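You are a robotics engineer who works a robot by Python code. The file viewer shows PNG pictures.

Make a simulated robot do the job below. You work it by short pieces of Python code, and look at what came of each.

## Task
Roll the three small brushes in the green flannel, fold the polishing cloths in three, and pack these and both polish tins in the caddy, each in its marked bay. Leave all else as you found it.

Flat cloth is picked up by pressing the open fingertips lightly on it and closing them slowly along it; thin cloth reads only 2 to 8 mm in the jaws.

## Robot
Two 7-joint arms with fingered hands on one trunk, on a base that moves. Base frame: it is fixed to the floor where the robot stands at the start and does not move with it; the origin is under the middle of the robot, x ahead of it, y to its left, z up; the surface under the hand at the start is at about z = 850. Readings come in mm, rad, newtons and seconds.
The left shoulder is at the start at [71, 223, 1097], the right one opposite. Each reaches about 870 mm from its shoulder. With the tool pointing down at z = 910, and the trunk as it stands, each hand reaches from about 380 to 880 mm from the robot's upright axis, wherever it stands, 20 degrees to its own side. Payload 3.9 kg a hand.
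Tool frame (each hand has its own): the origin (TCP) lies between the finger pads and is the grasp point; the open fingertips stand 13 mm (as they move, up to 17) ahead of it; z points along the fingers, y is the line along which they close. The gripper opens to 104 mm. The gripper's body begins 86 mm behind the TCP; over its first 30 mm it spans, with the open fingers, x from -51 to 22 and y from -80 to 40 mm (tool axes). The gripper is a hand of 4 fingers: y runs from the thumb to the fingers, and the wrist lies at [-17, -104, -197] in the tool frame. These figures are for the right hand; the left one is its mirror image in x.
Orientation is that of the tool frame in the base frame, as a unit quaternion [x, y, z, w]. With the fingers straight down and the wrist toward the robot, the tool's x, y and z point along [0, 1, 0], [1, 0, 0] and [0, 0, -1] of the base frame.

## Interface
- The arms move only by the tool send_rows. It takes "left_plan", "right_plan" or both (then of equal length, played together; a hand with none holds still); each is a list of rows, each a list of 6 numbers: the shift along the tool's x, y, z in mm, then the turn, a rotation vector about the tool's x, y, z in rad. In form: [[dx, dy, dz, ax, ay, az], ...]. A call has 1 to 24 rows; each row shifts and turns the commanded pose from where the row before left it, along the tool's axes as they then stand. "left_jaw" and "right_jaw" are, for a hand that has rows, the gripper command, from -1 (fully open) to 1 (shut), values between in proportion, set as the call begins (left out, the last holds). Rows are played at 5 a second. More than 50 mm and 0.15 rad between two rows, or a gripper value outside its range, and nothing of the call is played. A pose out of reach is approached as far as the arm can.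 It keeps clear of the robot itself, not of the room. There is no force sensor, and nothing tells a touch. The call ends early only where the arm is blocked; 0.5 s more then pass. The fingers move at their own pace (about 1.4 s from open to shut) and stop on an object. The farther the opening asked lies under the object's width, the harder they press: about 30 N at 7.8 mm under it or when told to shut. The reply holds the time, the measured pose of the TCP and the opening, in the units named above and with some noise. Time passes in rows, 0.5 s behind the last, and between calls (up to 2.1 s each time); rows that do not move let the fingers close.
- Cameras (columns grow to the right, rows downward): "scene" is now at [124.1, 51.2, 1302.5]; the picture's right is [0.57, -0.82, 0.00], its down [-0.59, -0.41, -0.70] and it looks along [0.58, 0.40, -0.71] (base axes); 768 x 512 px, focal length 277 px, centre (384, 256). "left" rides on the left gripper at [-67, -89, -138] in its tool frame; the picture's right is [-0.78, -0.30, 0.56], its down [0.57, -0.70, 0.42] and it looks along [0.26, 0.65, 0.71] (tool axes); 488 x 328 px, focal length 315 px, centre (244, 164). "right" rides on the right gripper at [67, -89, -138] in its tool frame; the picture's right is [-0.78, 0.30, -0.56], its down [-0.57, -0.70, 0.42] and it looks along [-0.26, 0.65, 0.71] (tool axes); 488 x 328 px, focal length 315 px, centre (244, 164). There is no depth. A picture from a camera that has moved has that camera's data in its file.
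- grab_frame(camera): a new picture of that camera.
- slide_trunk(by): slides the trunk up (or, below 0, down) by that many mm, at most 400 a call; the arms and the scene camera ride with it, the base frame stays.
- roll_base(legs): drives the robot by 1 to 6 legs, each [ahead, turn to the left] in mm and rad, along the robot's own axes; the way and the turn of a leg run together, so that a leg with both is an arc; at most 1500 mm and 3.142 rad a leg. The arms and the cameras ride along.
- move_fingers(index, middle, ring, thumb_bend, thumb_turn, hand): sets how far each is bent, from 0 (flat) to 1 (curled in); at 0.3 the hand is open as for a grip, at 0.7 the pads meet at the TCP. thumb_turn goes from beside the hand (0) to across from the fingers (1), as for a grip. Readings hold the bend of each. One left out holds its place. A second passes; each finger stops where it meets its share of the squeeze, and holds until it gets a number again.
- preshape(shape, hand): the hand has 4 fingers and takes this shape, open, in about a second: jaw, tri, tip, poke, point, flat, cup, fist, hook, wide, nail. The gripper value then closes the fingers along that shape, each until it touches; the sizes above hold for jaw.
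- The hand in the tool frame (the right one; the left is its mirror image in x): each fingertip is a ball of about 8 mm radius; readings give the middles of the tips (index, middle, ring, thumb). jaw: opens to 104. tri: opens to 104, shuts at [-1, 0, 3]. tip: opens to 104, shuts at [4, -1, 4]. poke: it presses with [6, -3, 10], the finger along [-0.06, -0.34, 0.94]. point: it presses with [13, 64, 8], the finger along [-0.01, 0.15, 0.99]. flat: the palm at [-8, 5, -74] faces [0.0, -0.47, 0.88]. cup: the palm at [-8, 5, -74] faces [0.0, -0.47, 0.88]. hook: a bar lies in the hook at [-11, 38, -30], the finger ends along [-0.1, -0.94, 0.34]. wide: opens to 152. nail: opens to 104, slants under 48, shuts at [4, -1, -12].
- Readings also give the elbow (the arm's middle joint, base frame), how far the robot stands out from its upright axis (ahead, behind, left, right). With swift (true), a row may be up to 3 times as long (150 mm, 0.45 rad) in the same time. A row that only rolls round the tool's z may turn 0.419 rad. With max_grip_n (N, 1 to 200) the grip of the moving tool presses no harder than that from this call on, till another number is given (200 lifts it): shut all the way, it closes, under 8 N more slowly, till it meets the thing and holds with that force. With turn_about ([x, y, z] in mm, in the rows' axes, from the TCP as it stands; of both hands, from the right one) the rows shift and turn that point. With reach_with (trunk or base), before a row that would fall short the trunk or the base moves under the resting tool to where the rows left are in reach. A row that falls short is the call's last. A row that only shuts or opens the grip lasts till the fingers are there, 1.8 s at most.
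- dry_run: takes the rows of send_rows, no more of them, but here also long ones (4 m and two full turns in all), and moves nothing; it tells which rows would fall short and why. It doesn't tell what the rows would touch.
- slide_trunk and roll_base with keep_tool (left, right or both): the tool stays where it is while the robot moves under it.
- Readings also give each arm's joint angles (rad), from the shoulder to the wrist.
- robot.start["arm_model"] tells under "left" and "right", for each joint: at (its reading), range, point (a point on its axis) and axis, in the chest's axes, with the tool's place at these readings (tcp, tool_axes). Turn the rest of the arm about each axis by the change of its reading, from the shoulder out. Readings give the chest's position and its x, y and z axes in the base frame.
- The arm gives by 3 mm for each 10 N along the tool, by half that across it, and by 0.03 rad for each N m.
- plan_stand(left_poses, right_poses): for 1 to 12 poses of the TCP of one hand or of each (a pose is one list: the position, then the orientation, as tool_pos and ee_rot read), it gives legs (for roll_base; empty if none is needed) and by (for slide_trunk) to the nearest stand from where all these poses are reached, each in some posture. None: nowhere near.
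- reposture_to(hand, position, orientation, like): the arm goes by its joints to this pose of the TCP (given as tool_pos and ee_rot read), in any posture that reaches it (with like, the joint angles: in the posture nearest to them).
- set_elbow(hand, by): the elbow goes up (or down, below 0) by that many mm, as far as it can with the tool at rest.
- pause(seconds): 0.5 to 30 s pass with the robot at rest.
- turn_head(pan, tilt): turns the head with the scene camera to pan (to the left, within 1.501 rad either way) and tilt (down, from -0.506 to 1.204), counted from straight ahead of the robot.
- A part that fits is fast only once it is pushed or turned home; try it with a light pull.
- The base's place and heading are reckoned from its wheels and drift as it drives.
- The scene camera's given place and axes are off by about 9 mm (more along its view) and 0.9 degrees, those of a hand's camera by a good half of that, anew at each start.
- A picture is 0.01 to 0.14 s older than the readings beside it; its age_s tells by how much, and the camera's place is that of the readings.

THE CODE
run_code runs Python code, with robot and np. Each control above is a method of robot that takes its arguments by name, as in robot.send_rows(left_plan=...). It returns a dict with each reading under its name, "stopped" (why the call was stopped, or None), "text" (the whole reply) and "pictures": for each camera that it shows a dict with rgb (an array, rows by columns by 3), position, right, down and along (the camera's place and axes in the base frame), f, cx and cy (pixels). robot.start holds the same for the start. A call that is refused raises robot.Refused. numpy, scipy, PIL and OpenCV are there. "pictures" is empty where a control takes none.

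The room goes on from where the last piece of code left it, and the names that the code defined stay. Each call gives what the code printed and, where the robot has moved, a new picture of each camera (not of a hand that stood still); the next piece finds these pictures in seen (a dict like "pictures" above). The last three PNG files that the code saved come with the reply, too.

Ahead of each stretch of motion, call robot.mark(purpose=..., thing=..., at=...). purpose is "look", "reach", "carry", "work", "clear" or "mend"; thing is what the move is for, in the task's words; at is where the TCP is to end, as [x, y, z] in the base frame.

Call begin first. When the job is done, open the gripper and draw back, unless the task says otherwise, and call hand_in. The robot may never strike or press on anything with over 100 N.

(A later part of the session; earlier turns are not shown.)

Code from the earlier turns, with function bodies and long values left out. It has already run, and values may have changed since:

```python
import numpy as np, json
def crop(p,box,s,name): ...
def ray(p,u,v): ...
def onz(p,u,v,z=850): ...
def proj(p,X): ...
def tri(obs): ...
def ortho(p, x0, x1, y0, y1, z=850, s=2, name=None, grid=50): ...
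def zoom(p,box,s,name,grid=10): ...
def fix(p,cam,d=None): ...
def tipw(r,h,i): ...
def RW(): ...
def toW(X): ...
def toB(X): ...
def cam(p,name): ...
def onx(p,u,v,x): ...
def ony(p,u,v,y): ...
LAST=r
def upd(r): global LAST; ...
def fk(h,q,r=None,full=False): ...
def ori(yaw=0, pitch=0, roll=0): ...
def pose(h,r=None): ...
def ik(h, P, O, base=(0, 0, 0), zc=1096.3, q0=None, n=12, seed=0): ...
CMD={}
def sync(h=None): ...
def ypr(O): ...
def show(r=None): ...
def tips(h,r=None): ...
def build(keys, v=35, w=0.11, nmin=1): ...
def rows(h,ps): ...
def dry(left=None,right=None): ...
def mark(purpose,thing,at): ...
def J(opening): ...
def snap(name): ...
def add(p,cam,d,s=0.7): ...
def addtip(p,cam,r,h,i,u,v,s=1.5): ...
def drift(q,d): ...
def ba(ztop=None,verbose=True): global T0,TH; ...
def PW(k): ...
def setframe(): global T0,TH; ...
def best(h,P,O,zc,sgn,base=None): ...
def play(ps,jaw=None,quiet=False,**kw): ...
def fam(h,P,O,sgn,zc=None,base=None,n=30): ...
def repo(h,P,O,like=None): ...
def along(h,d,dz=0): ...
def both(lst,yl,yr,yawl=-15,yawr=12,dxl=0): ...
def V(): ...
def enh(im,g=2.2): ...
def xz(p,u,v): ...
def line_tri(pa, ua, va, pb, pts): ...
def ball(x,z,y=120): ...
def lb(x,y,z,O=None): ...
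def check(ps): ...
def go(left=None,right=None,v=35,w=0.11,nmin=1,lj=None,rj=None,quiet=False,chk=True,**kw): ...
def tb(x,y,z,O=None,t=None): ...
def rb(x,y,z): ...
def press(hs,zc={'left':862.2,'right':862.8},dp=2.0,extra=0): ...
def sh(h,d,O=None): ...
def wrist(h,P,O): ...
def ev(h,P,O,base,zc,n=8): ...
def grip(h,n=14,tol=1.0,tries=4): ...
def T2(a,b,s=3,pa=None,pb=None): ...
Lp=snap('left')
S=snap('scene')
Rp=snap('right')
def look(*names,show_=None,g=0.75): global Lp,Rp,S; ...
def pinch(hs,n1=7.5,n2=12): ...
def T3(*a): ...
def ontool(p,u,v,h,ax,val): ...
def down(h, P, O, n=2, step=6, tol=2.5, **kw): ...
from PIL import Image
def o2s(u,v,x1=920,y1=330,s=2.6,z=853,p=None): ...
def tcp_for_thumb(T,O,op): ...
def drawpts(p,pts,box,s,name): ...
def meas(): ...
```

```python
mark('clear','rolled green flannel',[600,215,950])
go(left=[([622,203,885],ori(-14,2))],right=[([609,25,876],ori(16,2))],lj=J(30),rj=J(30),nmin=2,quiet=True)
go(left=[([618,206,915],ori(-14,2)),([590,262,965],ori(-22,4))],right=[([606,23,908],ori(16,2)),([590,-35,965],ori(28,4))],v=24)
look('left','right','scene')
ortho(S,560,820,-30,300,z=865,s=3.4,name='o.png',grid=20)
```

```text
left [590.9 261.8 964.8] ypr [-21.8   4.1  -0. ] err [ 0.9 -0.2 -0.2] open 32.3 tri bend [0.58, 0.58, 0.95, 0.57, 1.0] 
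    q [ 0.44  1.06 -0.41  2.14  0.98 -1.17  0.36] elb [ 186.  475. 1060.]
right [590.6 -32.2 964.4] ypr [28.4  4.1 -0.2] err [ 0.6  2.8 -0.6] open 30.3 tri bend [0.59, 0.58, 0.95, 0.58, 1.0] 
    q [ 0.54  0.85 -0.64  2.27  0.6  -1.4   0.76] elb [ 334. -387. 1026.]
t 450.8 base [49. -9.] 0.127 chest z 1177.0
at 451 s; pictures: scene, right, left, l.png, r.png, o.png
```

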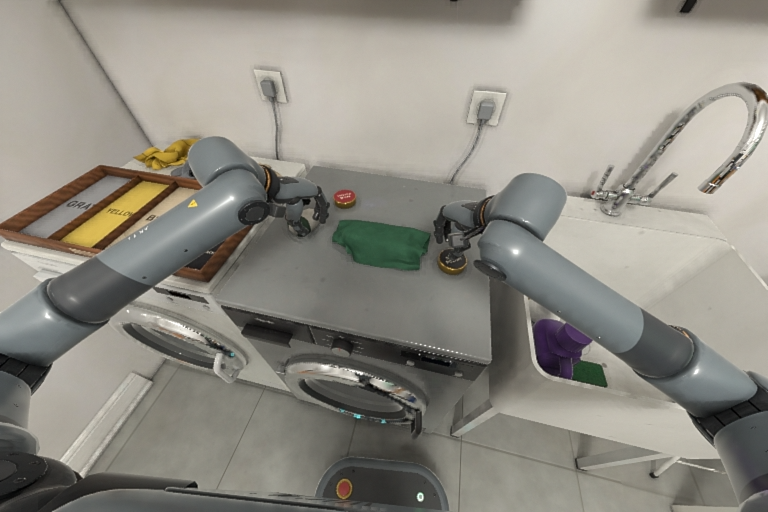

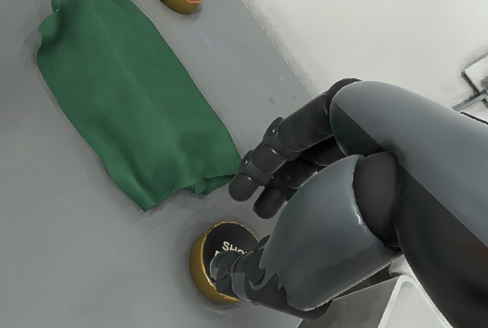

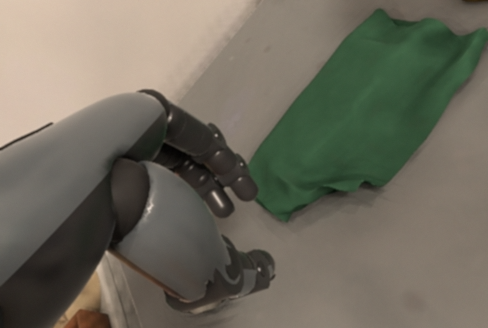

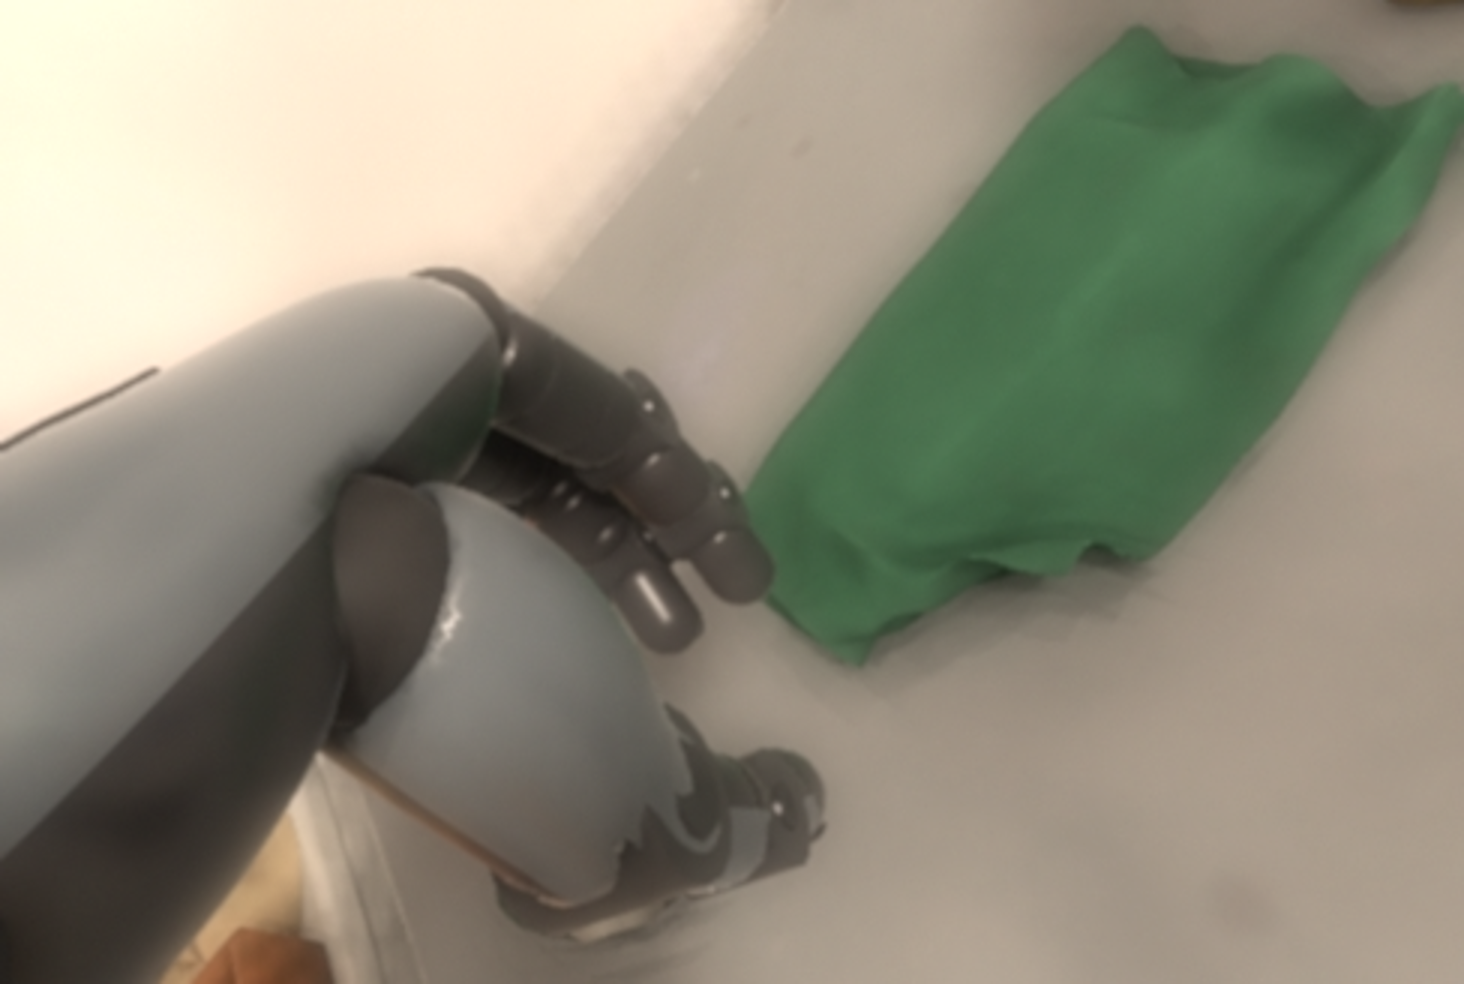

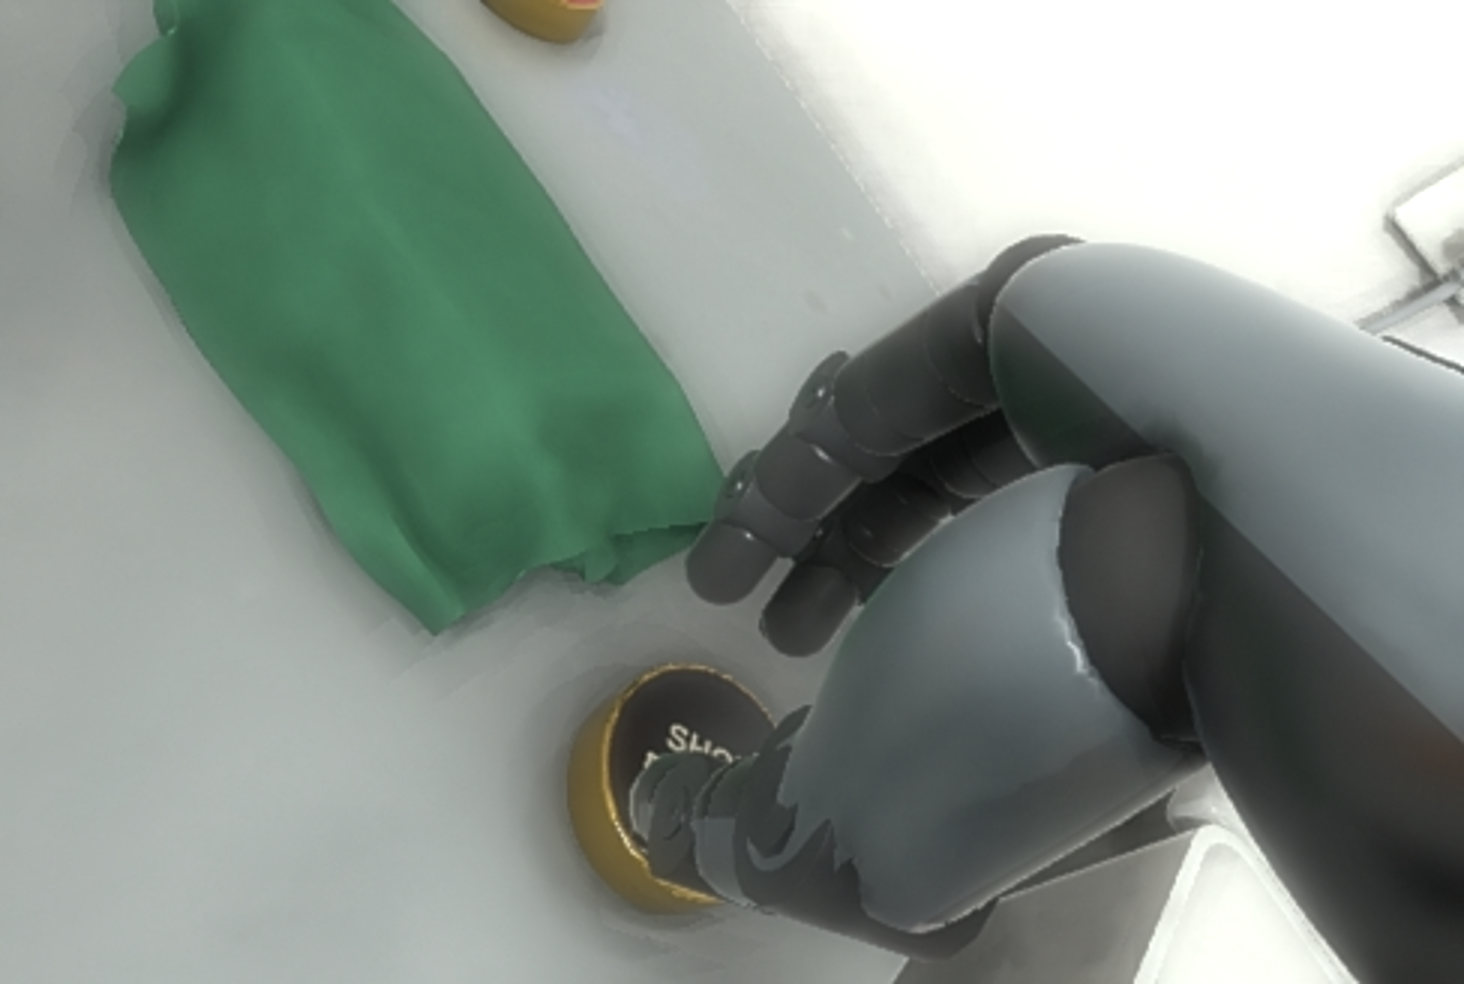

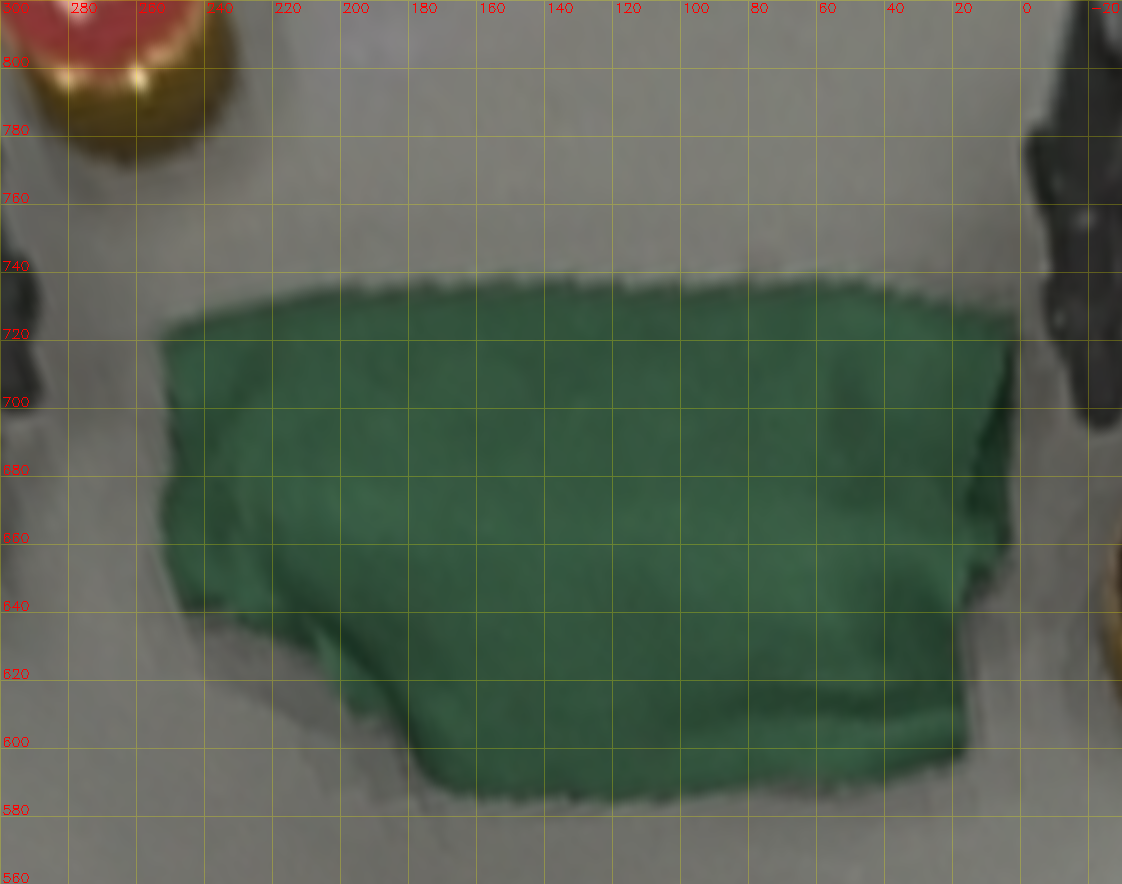

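```python
print('ridge R',[onz(Rp,u/3,v/3,883).round(1) for u,v in ((320,100),(390,230),(460,350),(520,450))])
print('ridge L',[onz(Lp,u/3,v/3,883).round(1) for u,v in ((930,480),(1000,400),(1060,325),(1130,240))])
for z in (862,870,878):
    print(z,'far R',[onz(Rp,u/3,v/3,z).round(0)[:2] for u,v in ((450,62),(520,160),(600,275),(680,385))],'L',[onz(Lp,u/3,v/3,z).round(0)[:2] for u,v in ((790,430),(870,320),(950,220),(1040,110))])
print('tail',[onz(Rp,u/3,v/3,853).round(0)[:2] for u,v in ((112,185),(190,335),(280,445),(435,633))])
im=Image.fromarray(Rp['rgb'][:,:,1]).crop((20,0,260,230)).resize((1200,1150),Image.BICUBIC)
a=np.asarray(im).astype(float); lo,hi=np.percentile(a[300:800,300:800],[1,99]); Image.fromarray(np.clip((a-lo)/(hi-lo)*255,0,255).astype(np.uint8)).save('z.png')
im=Image.fromarray(Lp['rgb'][:,:,1]).crop((240,0,488,230)).resize((1240,1150),Image.BICUBIC)
a=np.asarray(im).astype(float); lo,hi=np.percentile(a[350:800,400:850],[1,99]); Image.fromarray(np.clip((a-lo+8)/(hi-lo+12)*255,0,255).astype(np.uint8)).save('z2.png')
```

```text
ridge R [array([654.6, 177.7, 883. ]), array([649.3, 128.5, 883. ]), array([646.3,  85.2, 883. ]), array([644.4,  50.2, 883. ])]
ridge L [array([650.3, 194.4, 883. ]), array([648.7, 162.9, 883. ]), array([648.9, 134.1, 883. ]), array([648.5, 101.2, 883. ])]
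862 far R [array([738., 214.]), array([739., 166.]), array([740., 110.]), array([742.,  58.])] L [array([736., 201.]), array([740., 149.]), array([741.,  99.]), array([740.,  44.])]
870 far R [array([729., 206.]), array([730., 160.]), array([731., 106.]), array([733.,  55.])] L [array([727., 202.]), array([731., 151.]), array([732., 103.]), array([731.,  50.])]
878 far R [array([720., 198.]), array([721., 153.]), array([722., 102.]), array([724.,  53.])] L [array([718., 204.]), array([722., 154.]), array([723., 108.]), array([722.,  57.])]
tail [array([599., 177.]), array([594., 125.]), array([599.,  86.]), array([608.,  19.])]
at 451 s; pictures: z.png, z2.png
```

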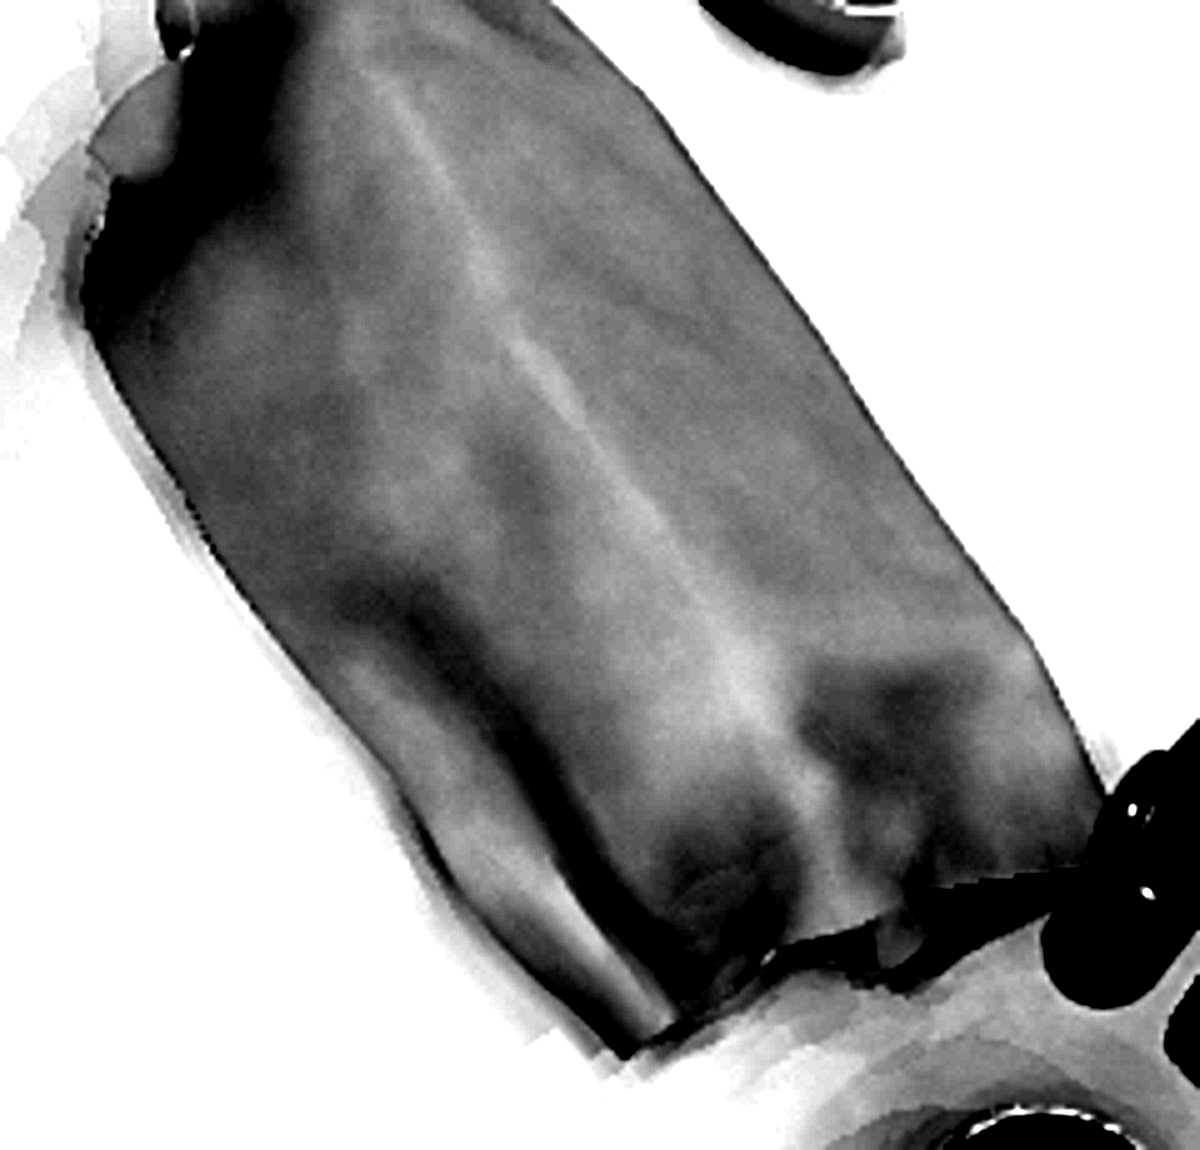

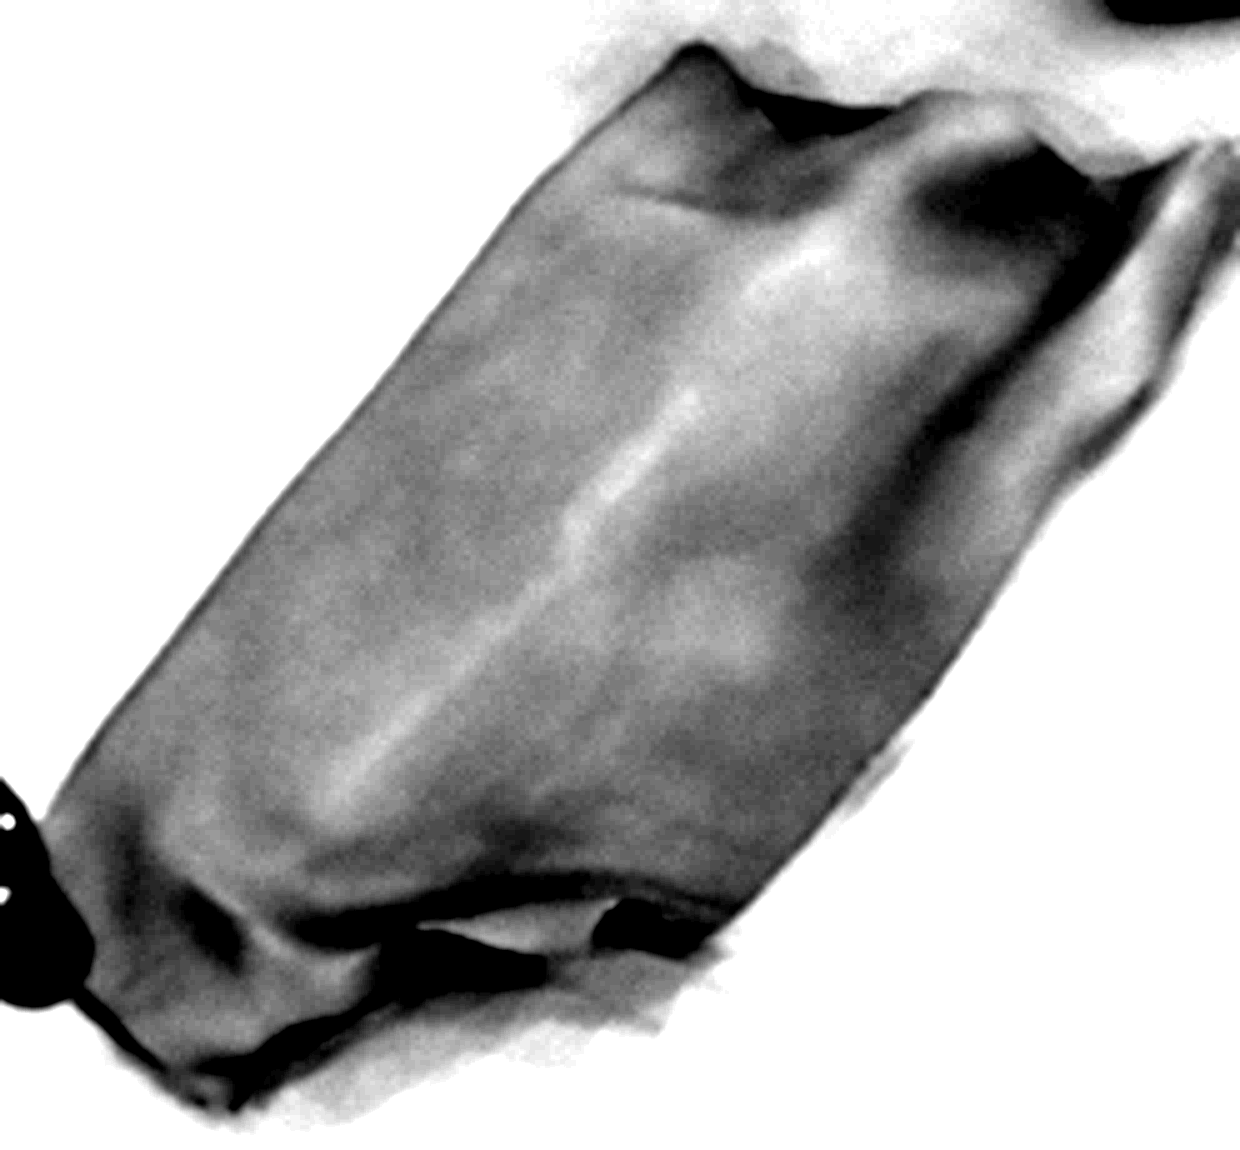

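```python
Og=ori(0,-1.5); Pg=np.array([686,133,864.0])
mark('reach','rolled green flannel with the brushes',Pg)
upd(robot.preshape(shape='jaw',hand='right'))
go(right=[([640,60,965],ori(14,2)),([683,128,935],ori(1,-1)),(Pg+[0,0,46],Og)],
   left=[([560,310,975],ori(-26,6)),([545,350,985],ori(-32,8)),([540,362,988],ori(-35,8))],rj=-1,v=32)
print(tips('right').round(1))
look('right','left')
```

```text
left [539.4 362.4 989.4] ypr [-35.1   8.3   0.1] err [-0.6  0.4  1.4] open 32.3 tri bend [0.58, 0.58, 0.95, 0.57, 1.0] 
    q [ 0.09  1.25  0.05  2.1   1.52 -1.08 -0.22] elb [ 102.  499. 1090.]
right [685.9 134.  906.7] ypr [ 0.2 -1.5 -0.5] err [-0.1  1.  -3.3] open 95.9 jaw bend [0.3, 0.3, 0.3, 0.36, 0.98] 
    q [ 1.01  0.22 -0.95  1.36  0.36 -1.52  1.22] elb [ 415. -174. 1041.]
t 453.9 base [49. -9.] 0.127 chest z 1177.4
[[745.2 146.1 903.1]
 [746.1 123.5 900.8]
 [746.3  99.2 905. ]
 [625.6 134.  906.9]]
at 456 s; pictures: scene, right, left, r.png, l.png
```

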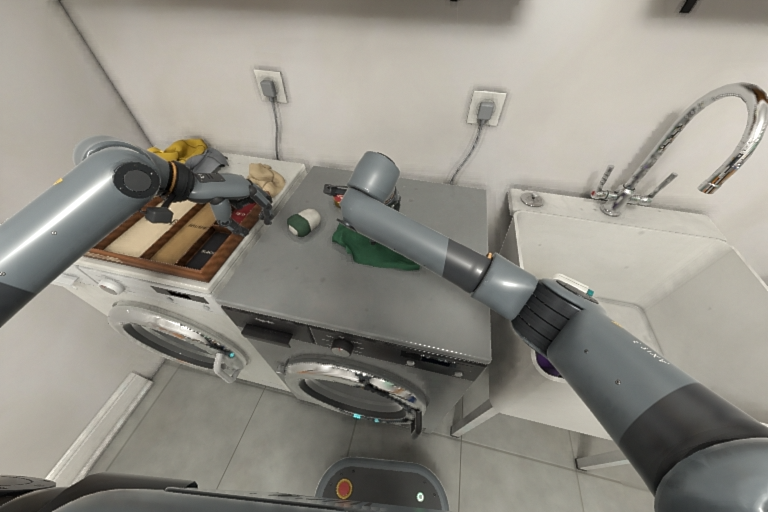

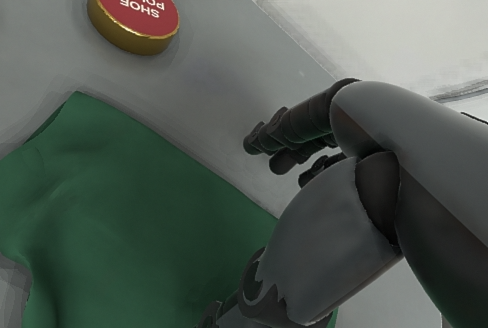

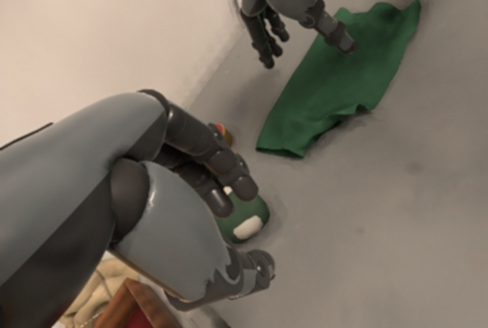

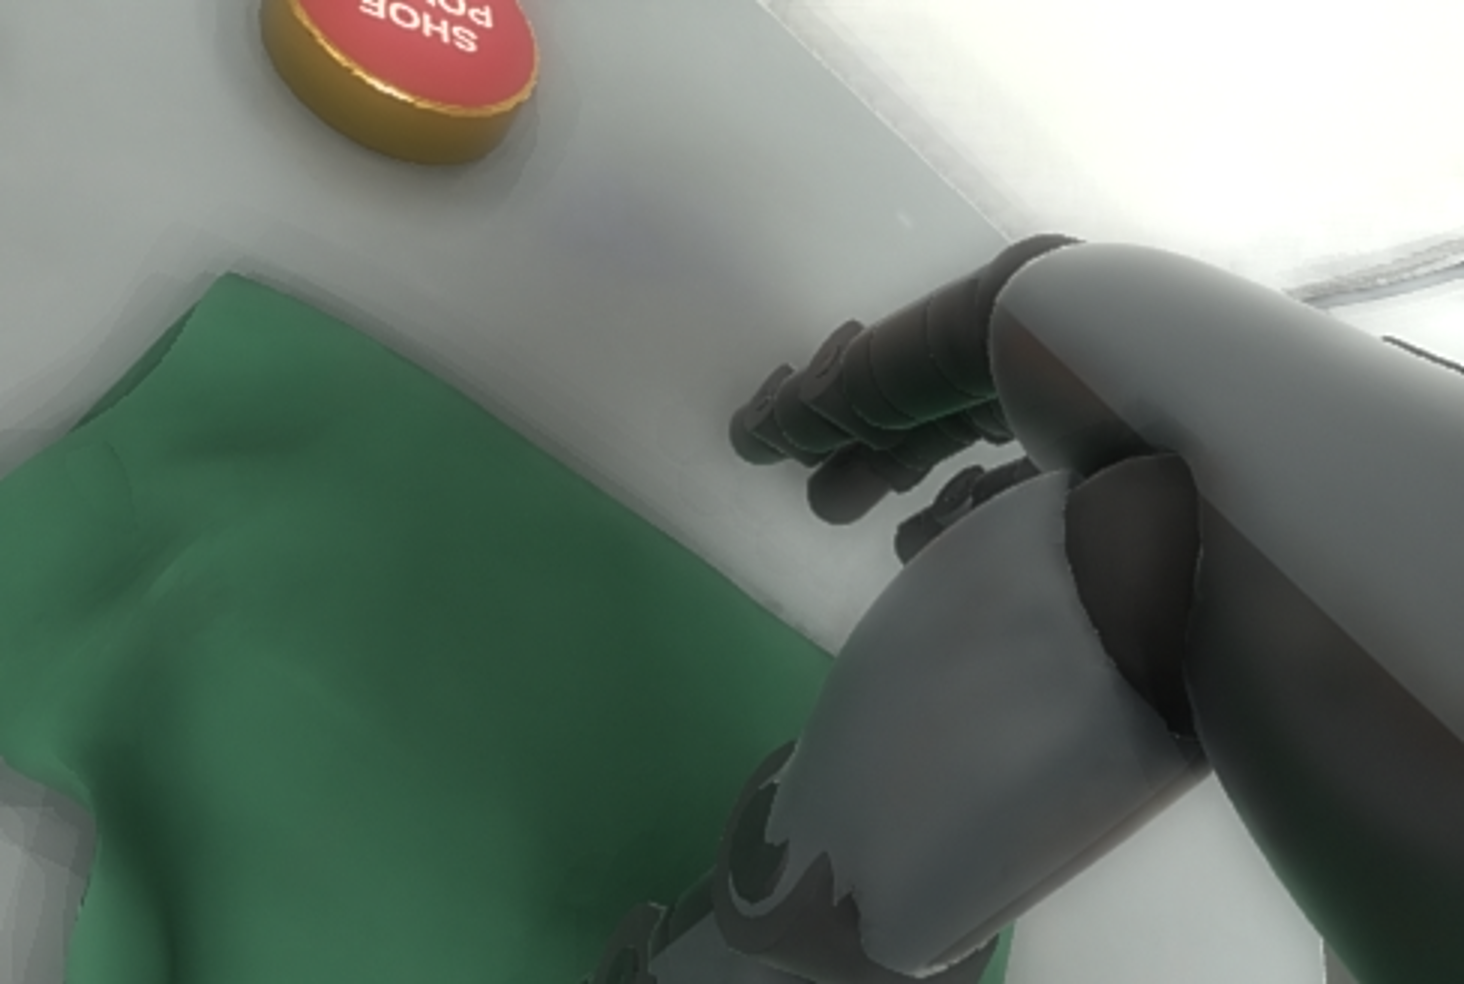

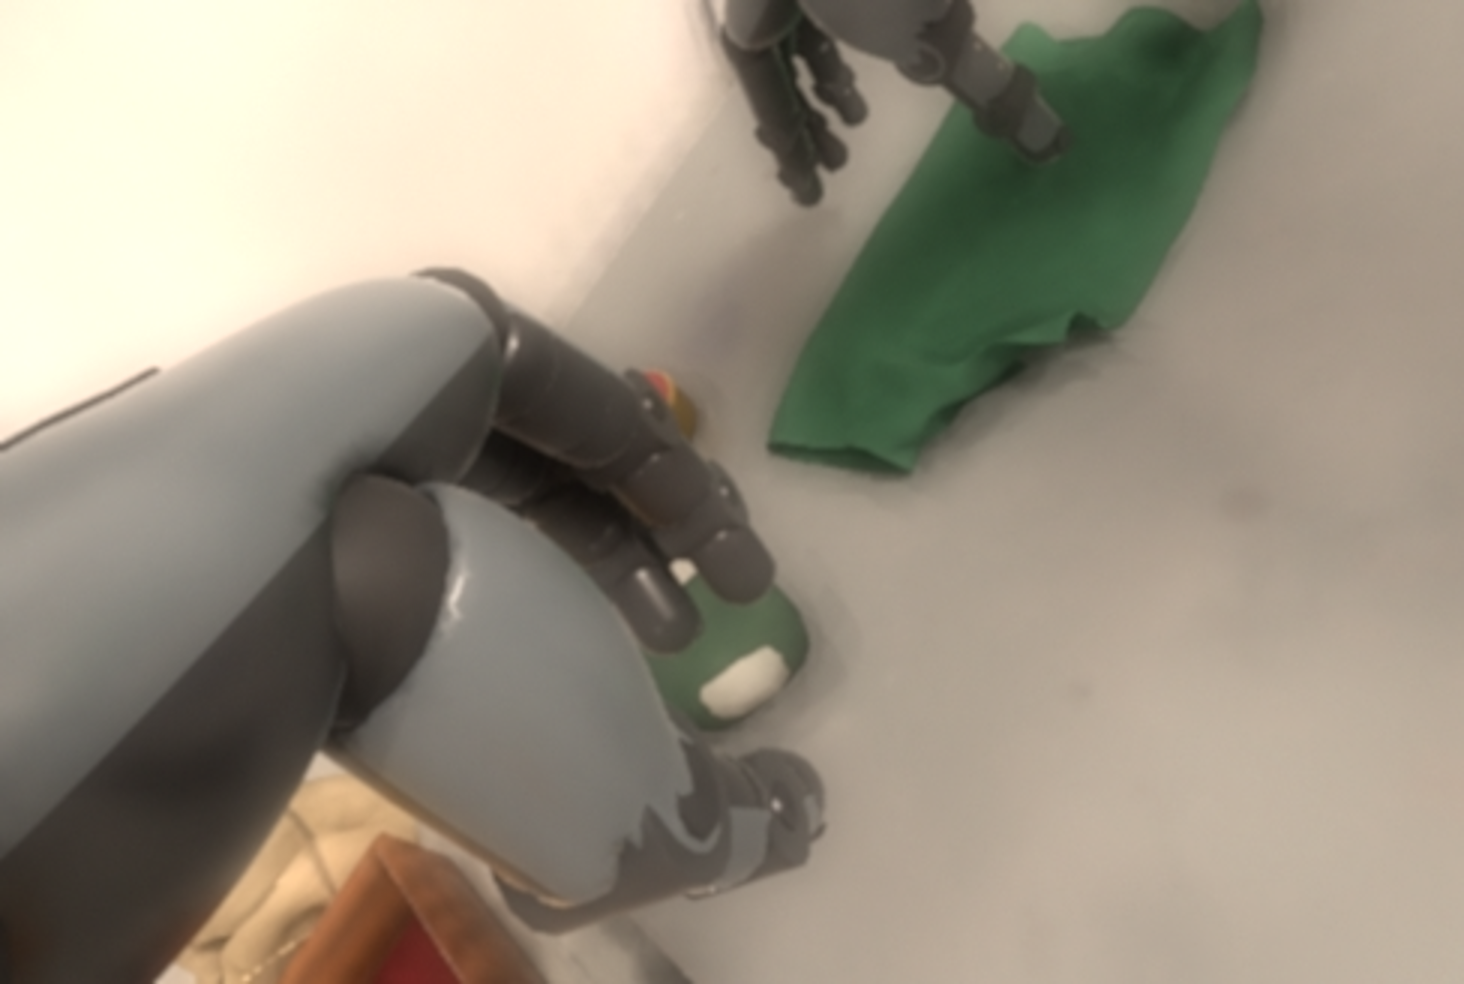

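```python
for z in (858,862,866,870,874,878):
    print(z,[onz(Rp,u/3,v/3,z).round(1)[:2] for u,v in ((400,357),(600,490),(800,630))])
```

```text
858 [array([737.5, 219.2]), array([739.6, 163.8]), array([740.1,  98.5])]
862 [array([734.7, 218.8]), array([736.7, 164.6]), array([737.2, 100.7])]
866 [array([731.8, 218.5]), array([733.8, 165.5]), array([734.3, 103. ])]
870 [array([729. , 218.1]), array([730.9, 166.3]), array([731.4, 105.2])]
874 [array([726.1, 217.8]), array([728. , 167.1]), array([728.5, 107.4])]
878 [array([723.3, 217.4]), array([725.1, 168. ]), array([725.6, 109.6])]
at 456 s; pictures: none, as the robot has not moved
```

```python
Og=ori(0,0); 
Pg=np.array([688,132,867.0])   # the arm sits about 3 mm low here
down('right',Pg,Og,n=3,step=6)
print(tips('right').round(1)); show()
look('right','left')
```

```text
[688.2 132.2 865. ] -2.0
[[747.5 144.4 862.6]
 [748.6 121.8 860.4]
 [748.7  97.6 864.6]
 [627.9 132.1 863.9]]
left [539.7 362.4 989.4] ypr [-35.1   8.2   0. ] err [-0.3  0.4  1.4] open 32.3 tri bend [0.58, 0.58, 0.95, 0.57, 1.0] 
    q [ 0.1   1.25  0.05  2.1   1.52 -1.08 -0.22] elb [ 102.  499. 1090.]
right [688.2 132.2 865. ] ypr [ 0.3 -0.2 -0.4] err [ 0.2  0.2 -2. ] open 95.9 jaw bend [0.3, 0.3, 0.3, 0.36, 0.98] 
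    q [ 0.96  0.22 -1.02  1.32  0.32 -1.42  1.27] elb [ 406. -180. 1026.]
t 461.0 base [49. -9.] 0.127 chest z 1177.2
at 463 s; pictures: scene, right, r.png, l.png
```

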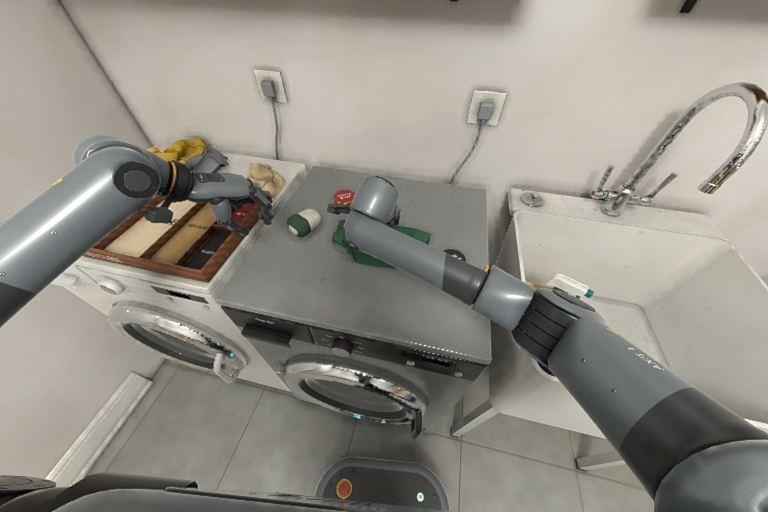

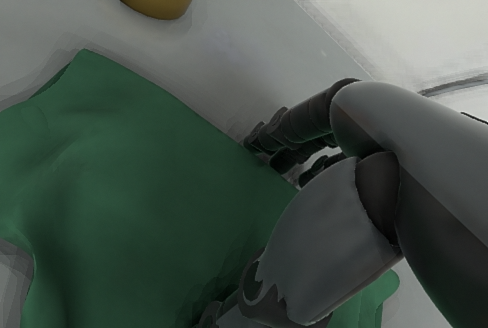

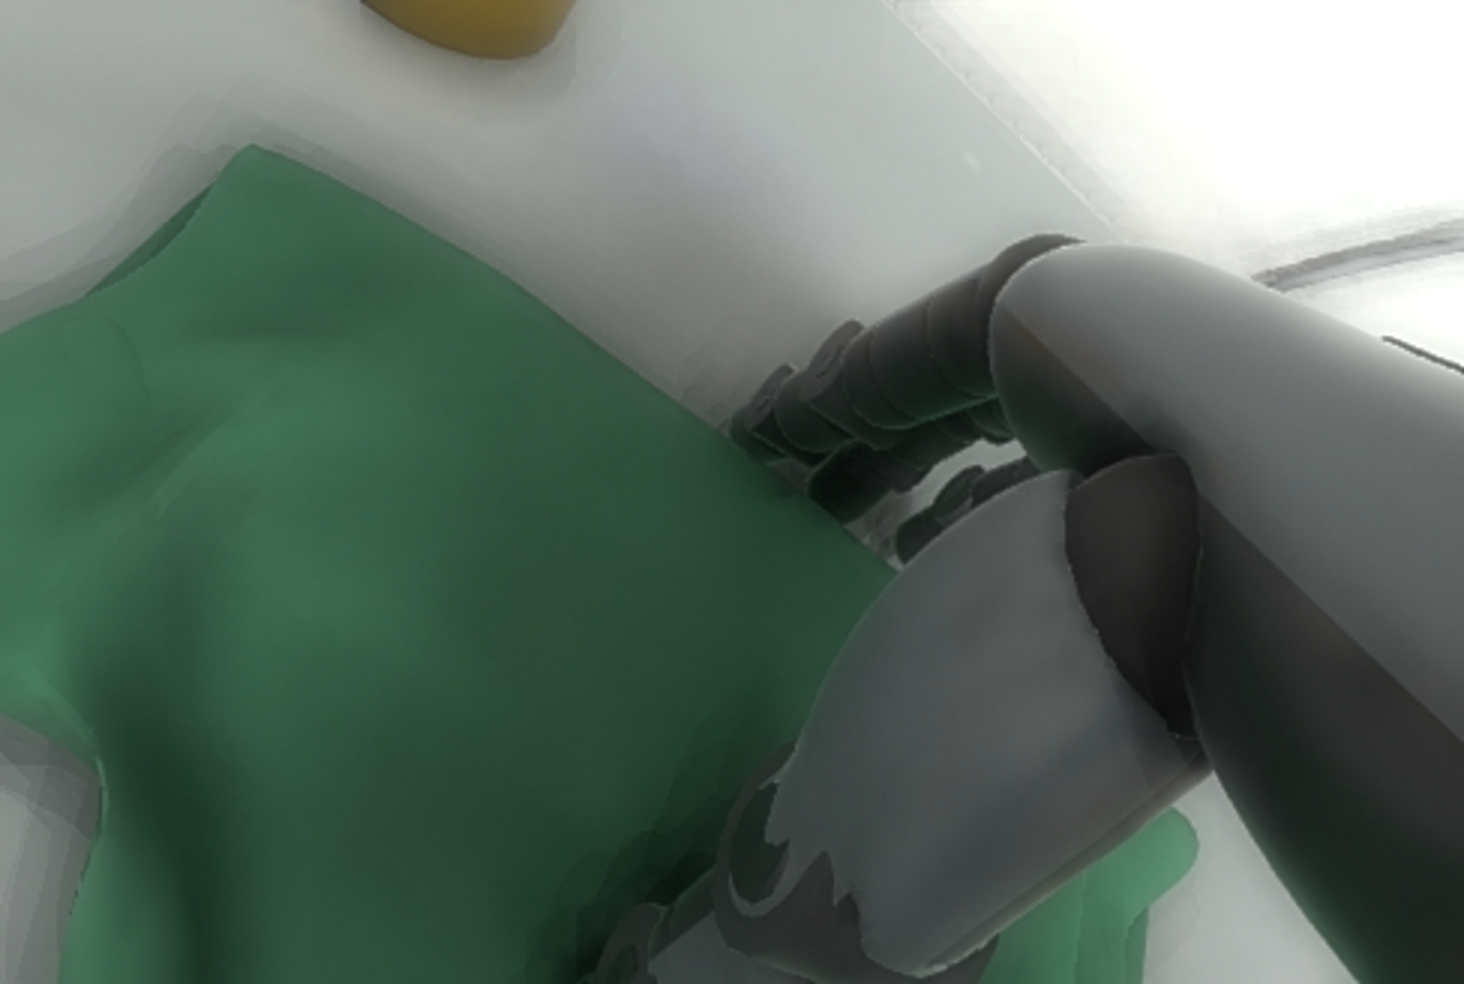

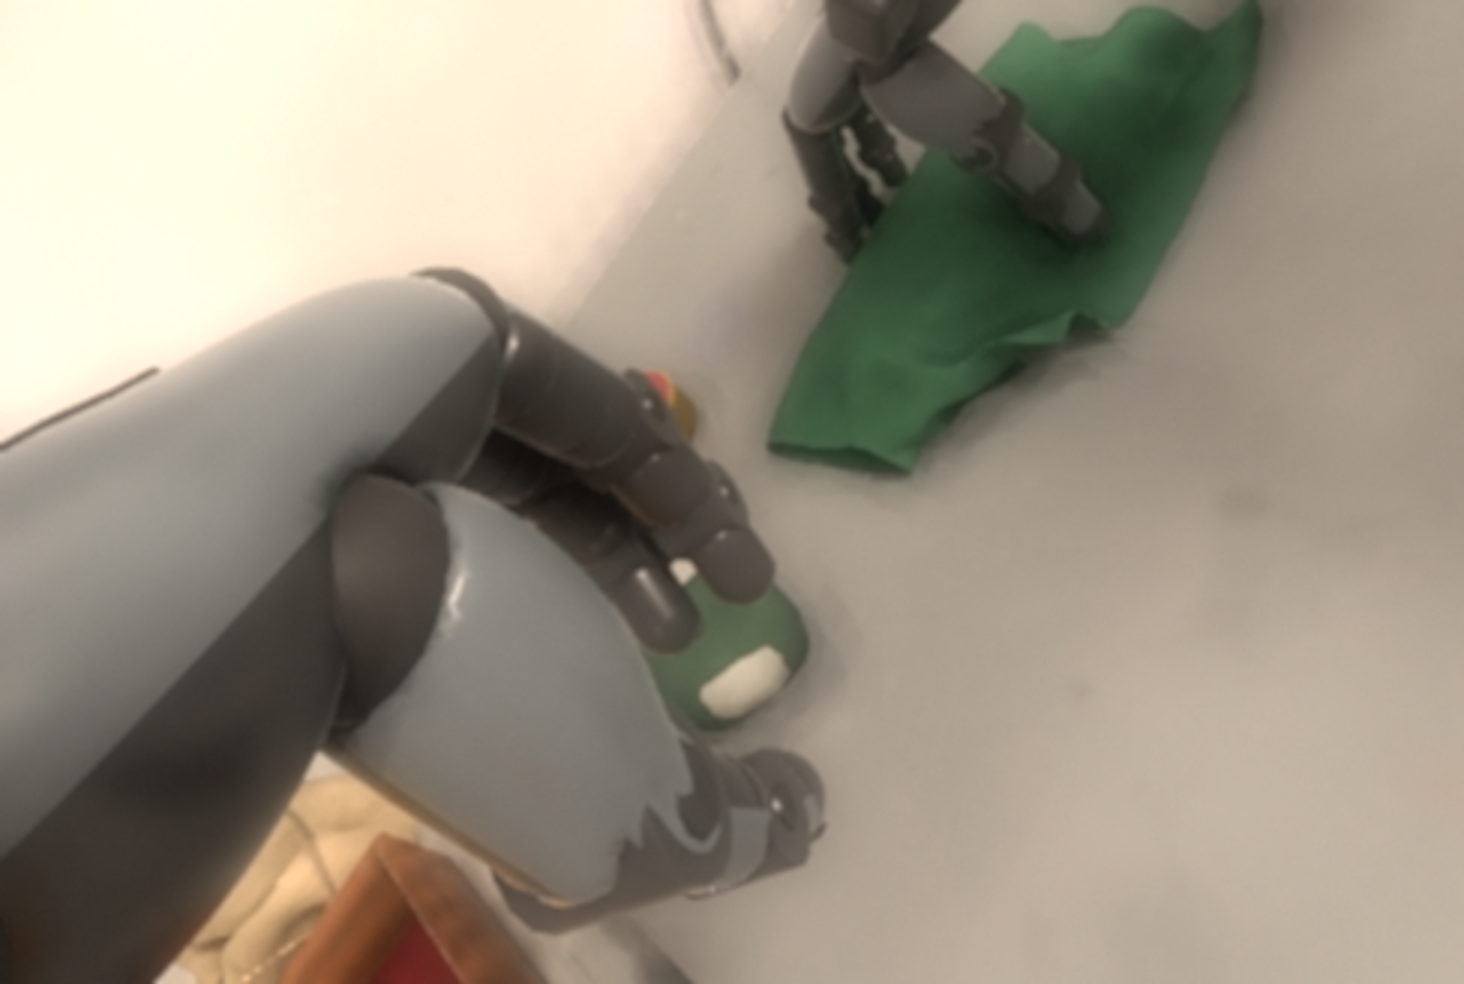

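```python
go(right=[(CMD['right'][0]+[0,0,-0.5],Og)],rj=1,max_grip_n=7.5,nmin=5,quiet=True); print(LAST['right_opening'],tips('right').round(1))
grip('right',14,tol=0.6,tries=4)
print(tips('right').round(1)); show()
look('right','left')
```

```text
72.1 [[729.9 143.1 861.1]
 [729.4 121.4 861.5]
 [730.1  99.1 866.3]
 [639.3 132.3 863.8]]
open 70.3 [0.45, 0.45, 0.46, 0.41, 0.98] 467.8
open 69.9 [0.44, 0.45, 0.46, 0.42, 0.99] 468.3
[[727.9 145.2 862.7]
 [727.8 122.8 862.9]
 [727.6 101.1 867. ]
 [640.4 134.  863.4]]
left [539.2 362.5 989.6] ypr [-35.1   8.3  -0. ] err [-0.8  0.5  1.6] open 32.3 tri bend [0.58, 0.58, 0.95, 0.57, 1.0] 
    q [ 0.1   1.25  0.05  2.1   1.52 -1.08 -0.22] elb [ 102.  499. 1090.]
right [687.5 133.9 866.6] ypr [ 0.2 -0.1 -0.5] err [-0.5  1.9  0.1] open 69.9 jaw bend [0.44, 0.45, 0.46, 0.42, 0.99] 
    q [ 0.96  0.22 -1.02  1.32  0.32 -1.42  1.27] elb [ 406. -180. 1026.]
t 468.3 base [49. -9.] 0.127 chest z 1176.1
at 468 s; pictures: scene, right, r.png, l.png
```

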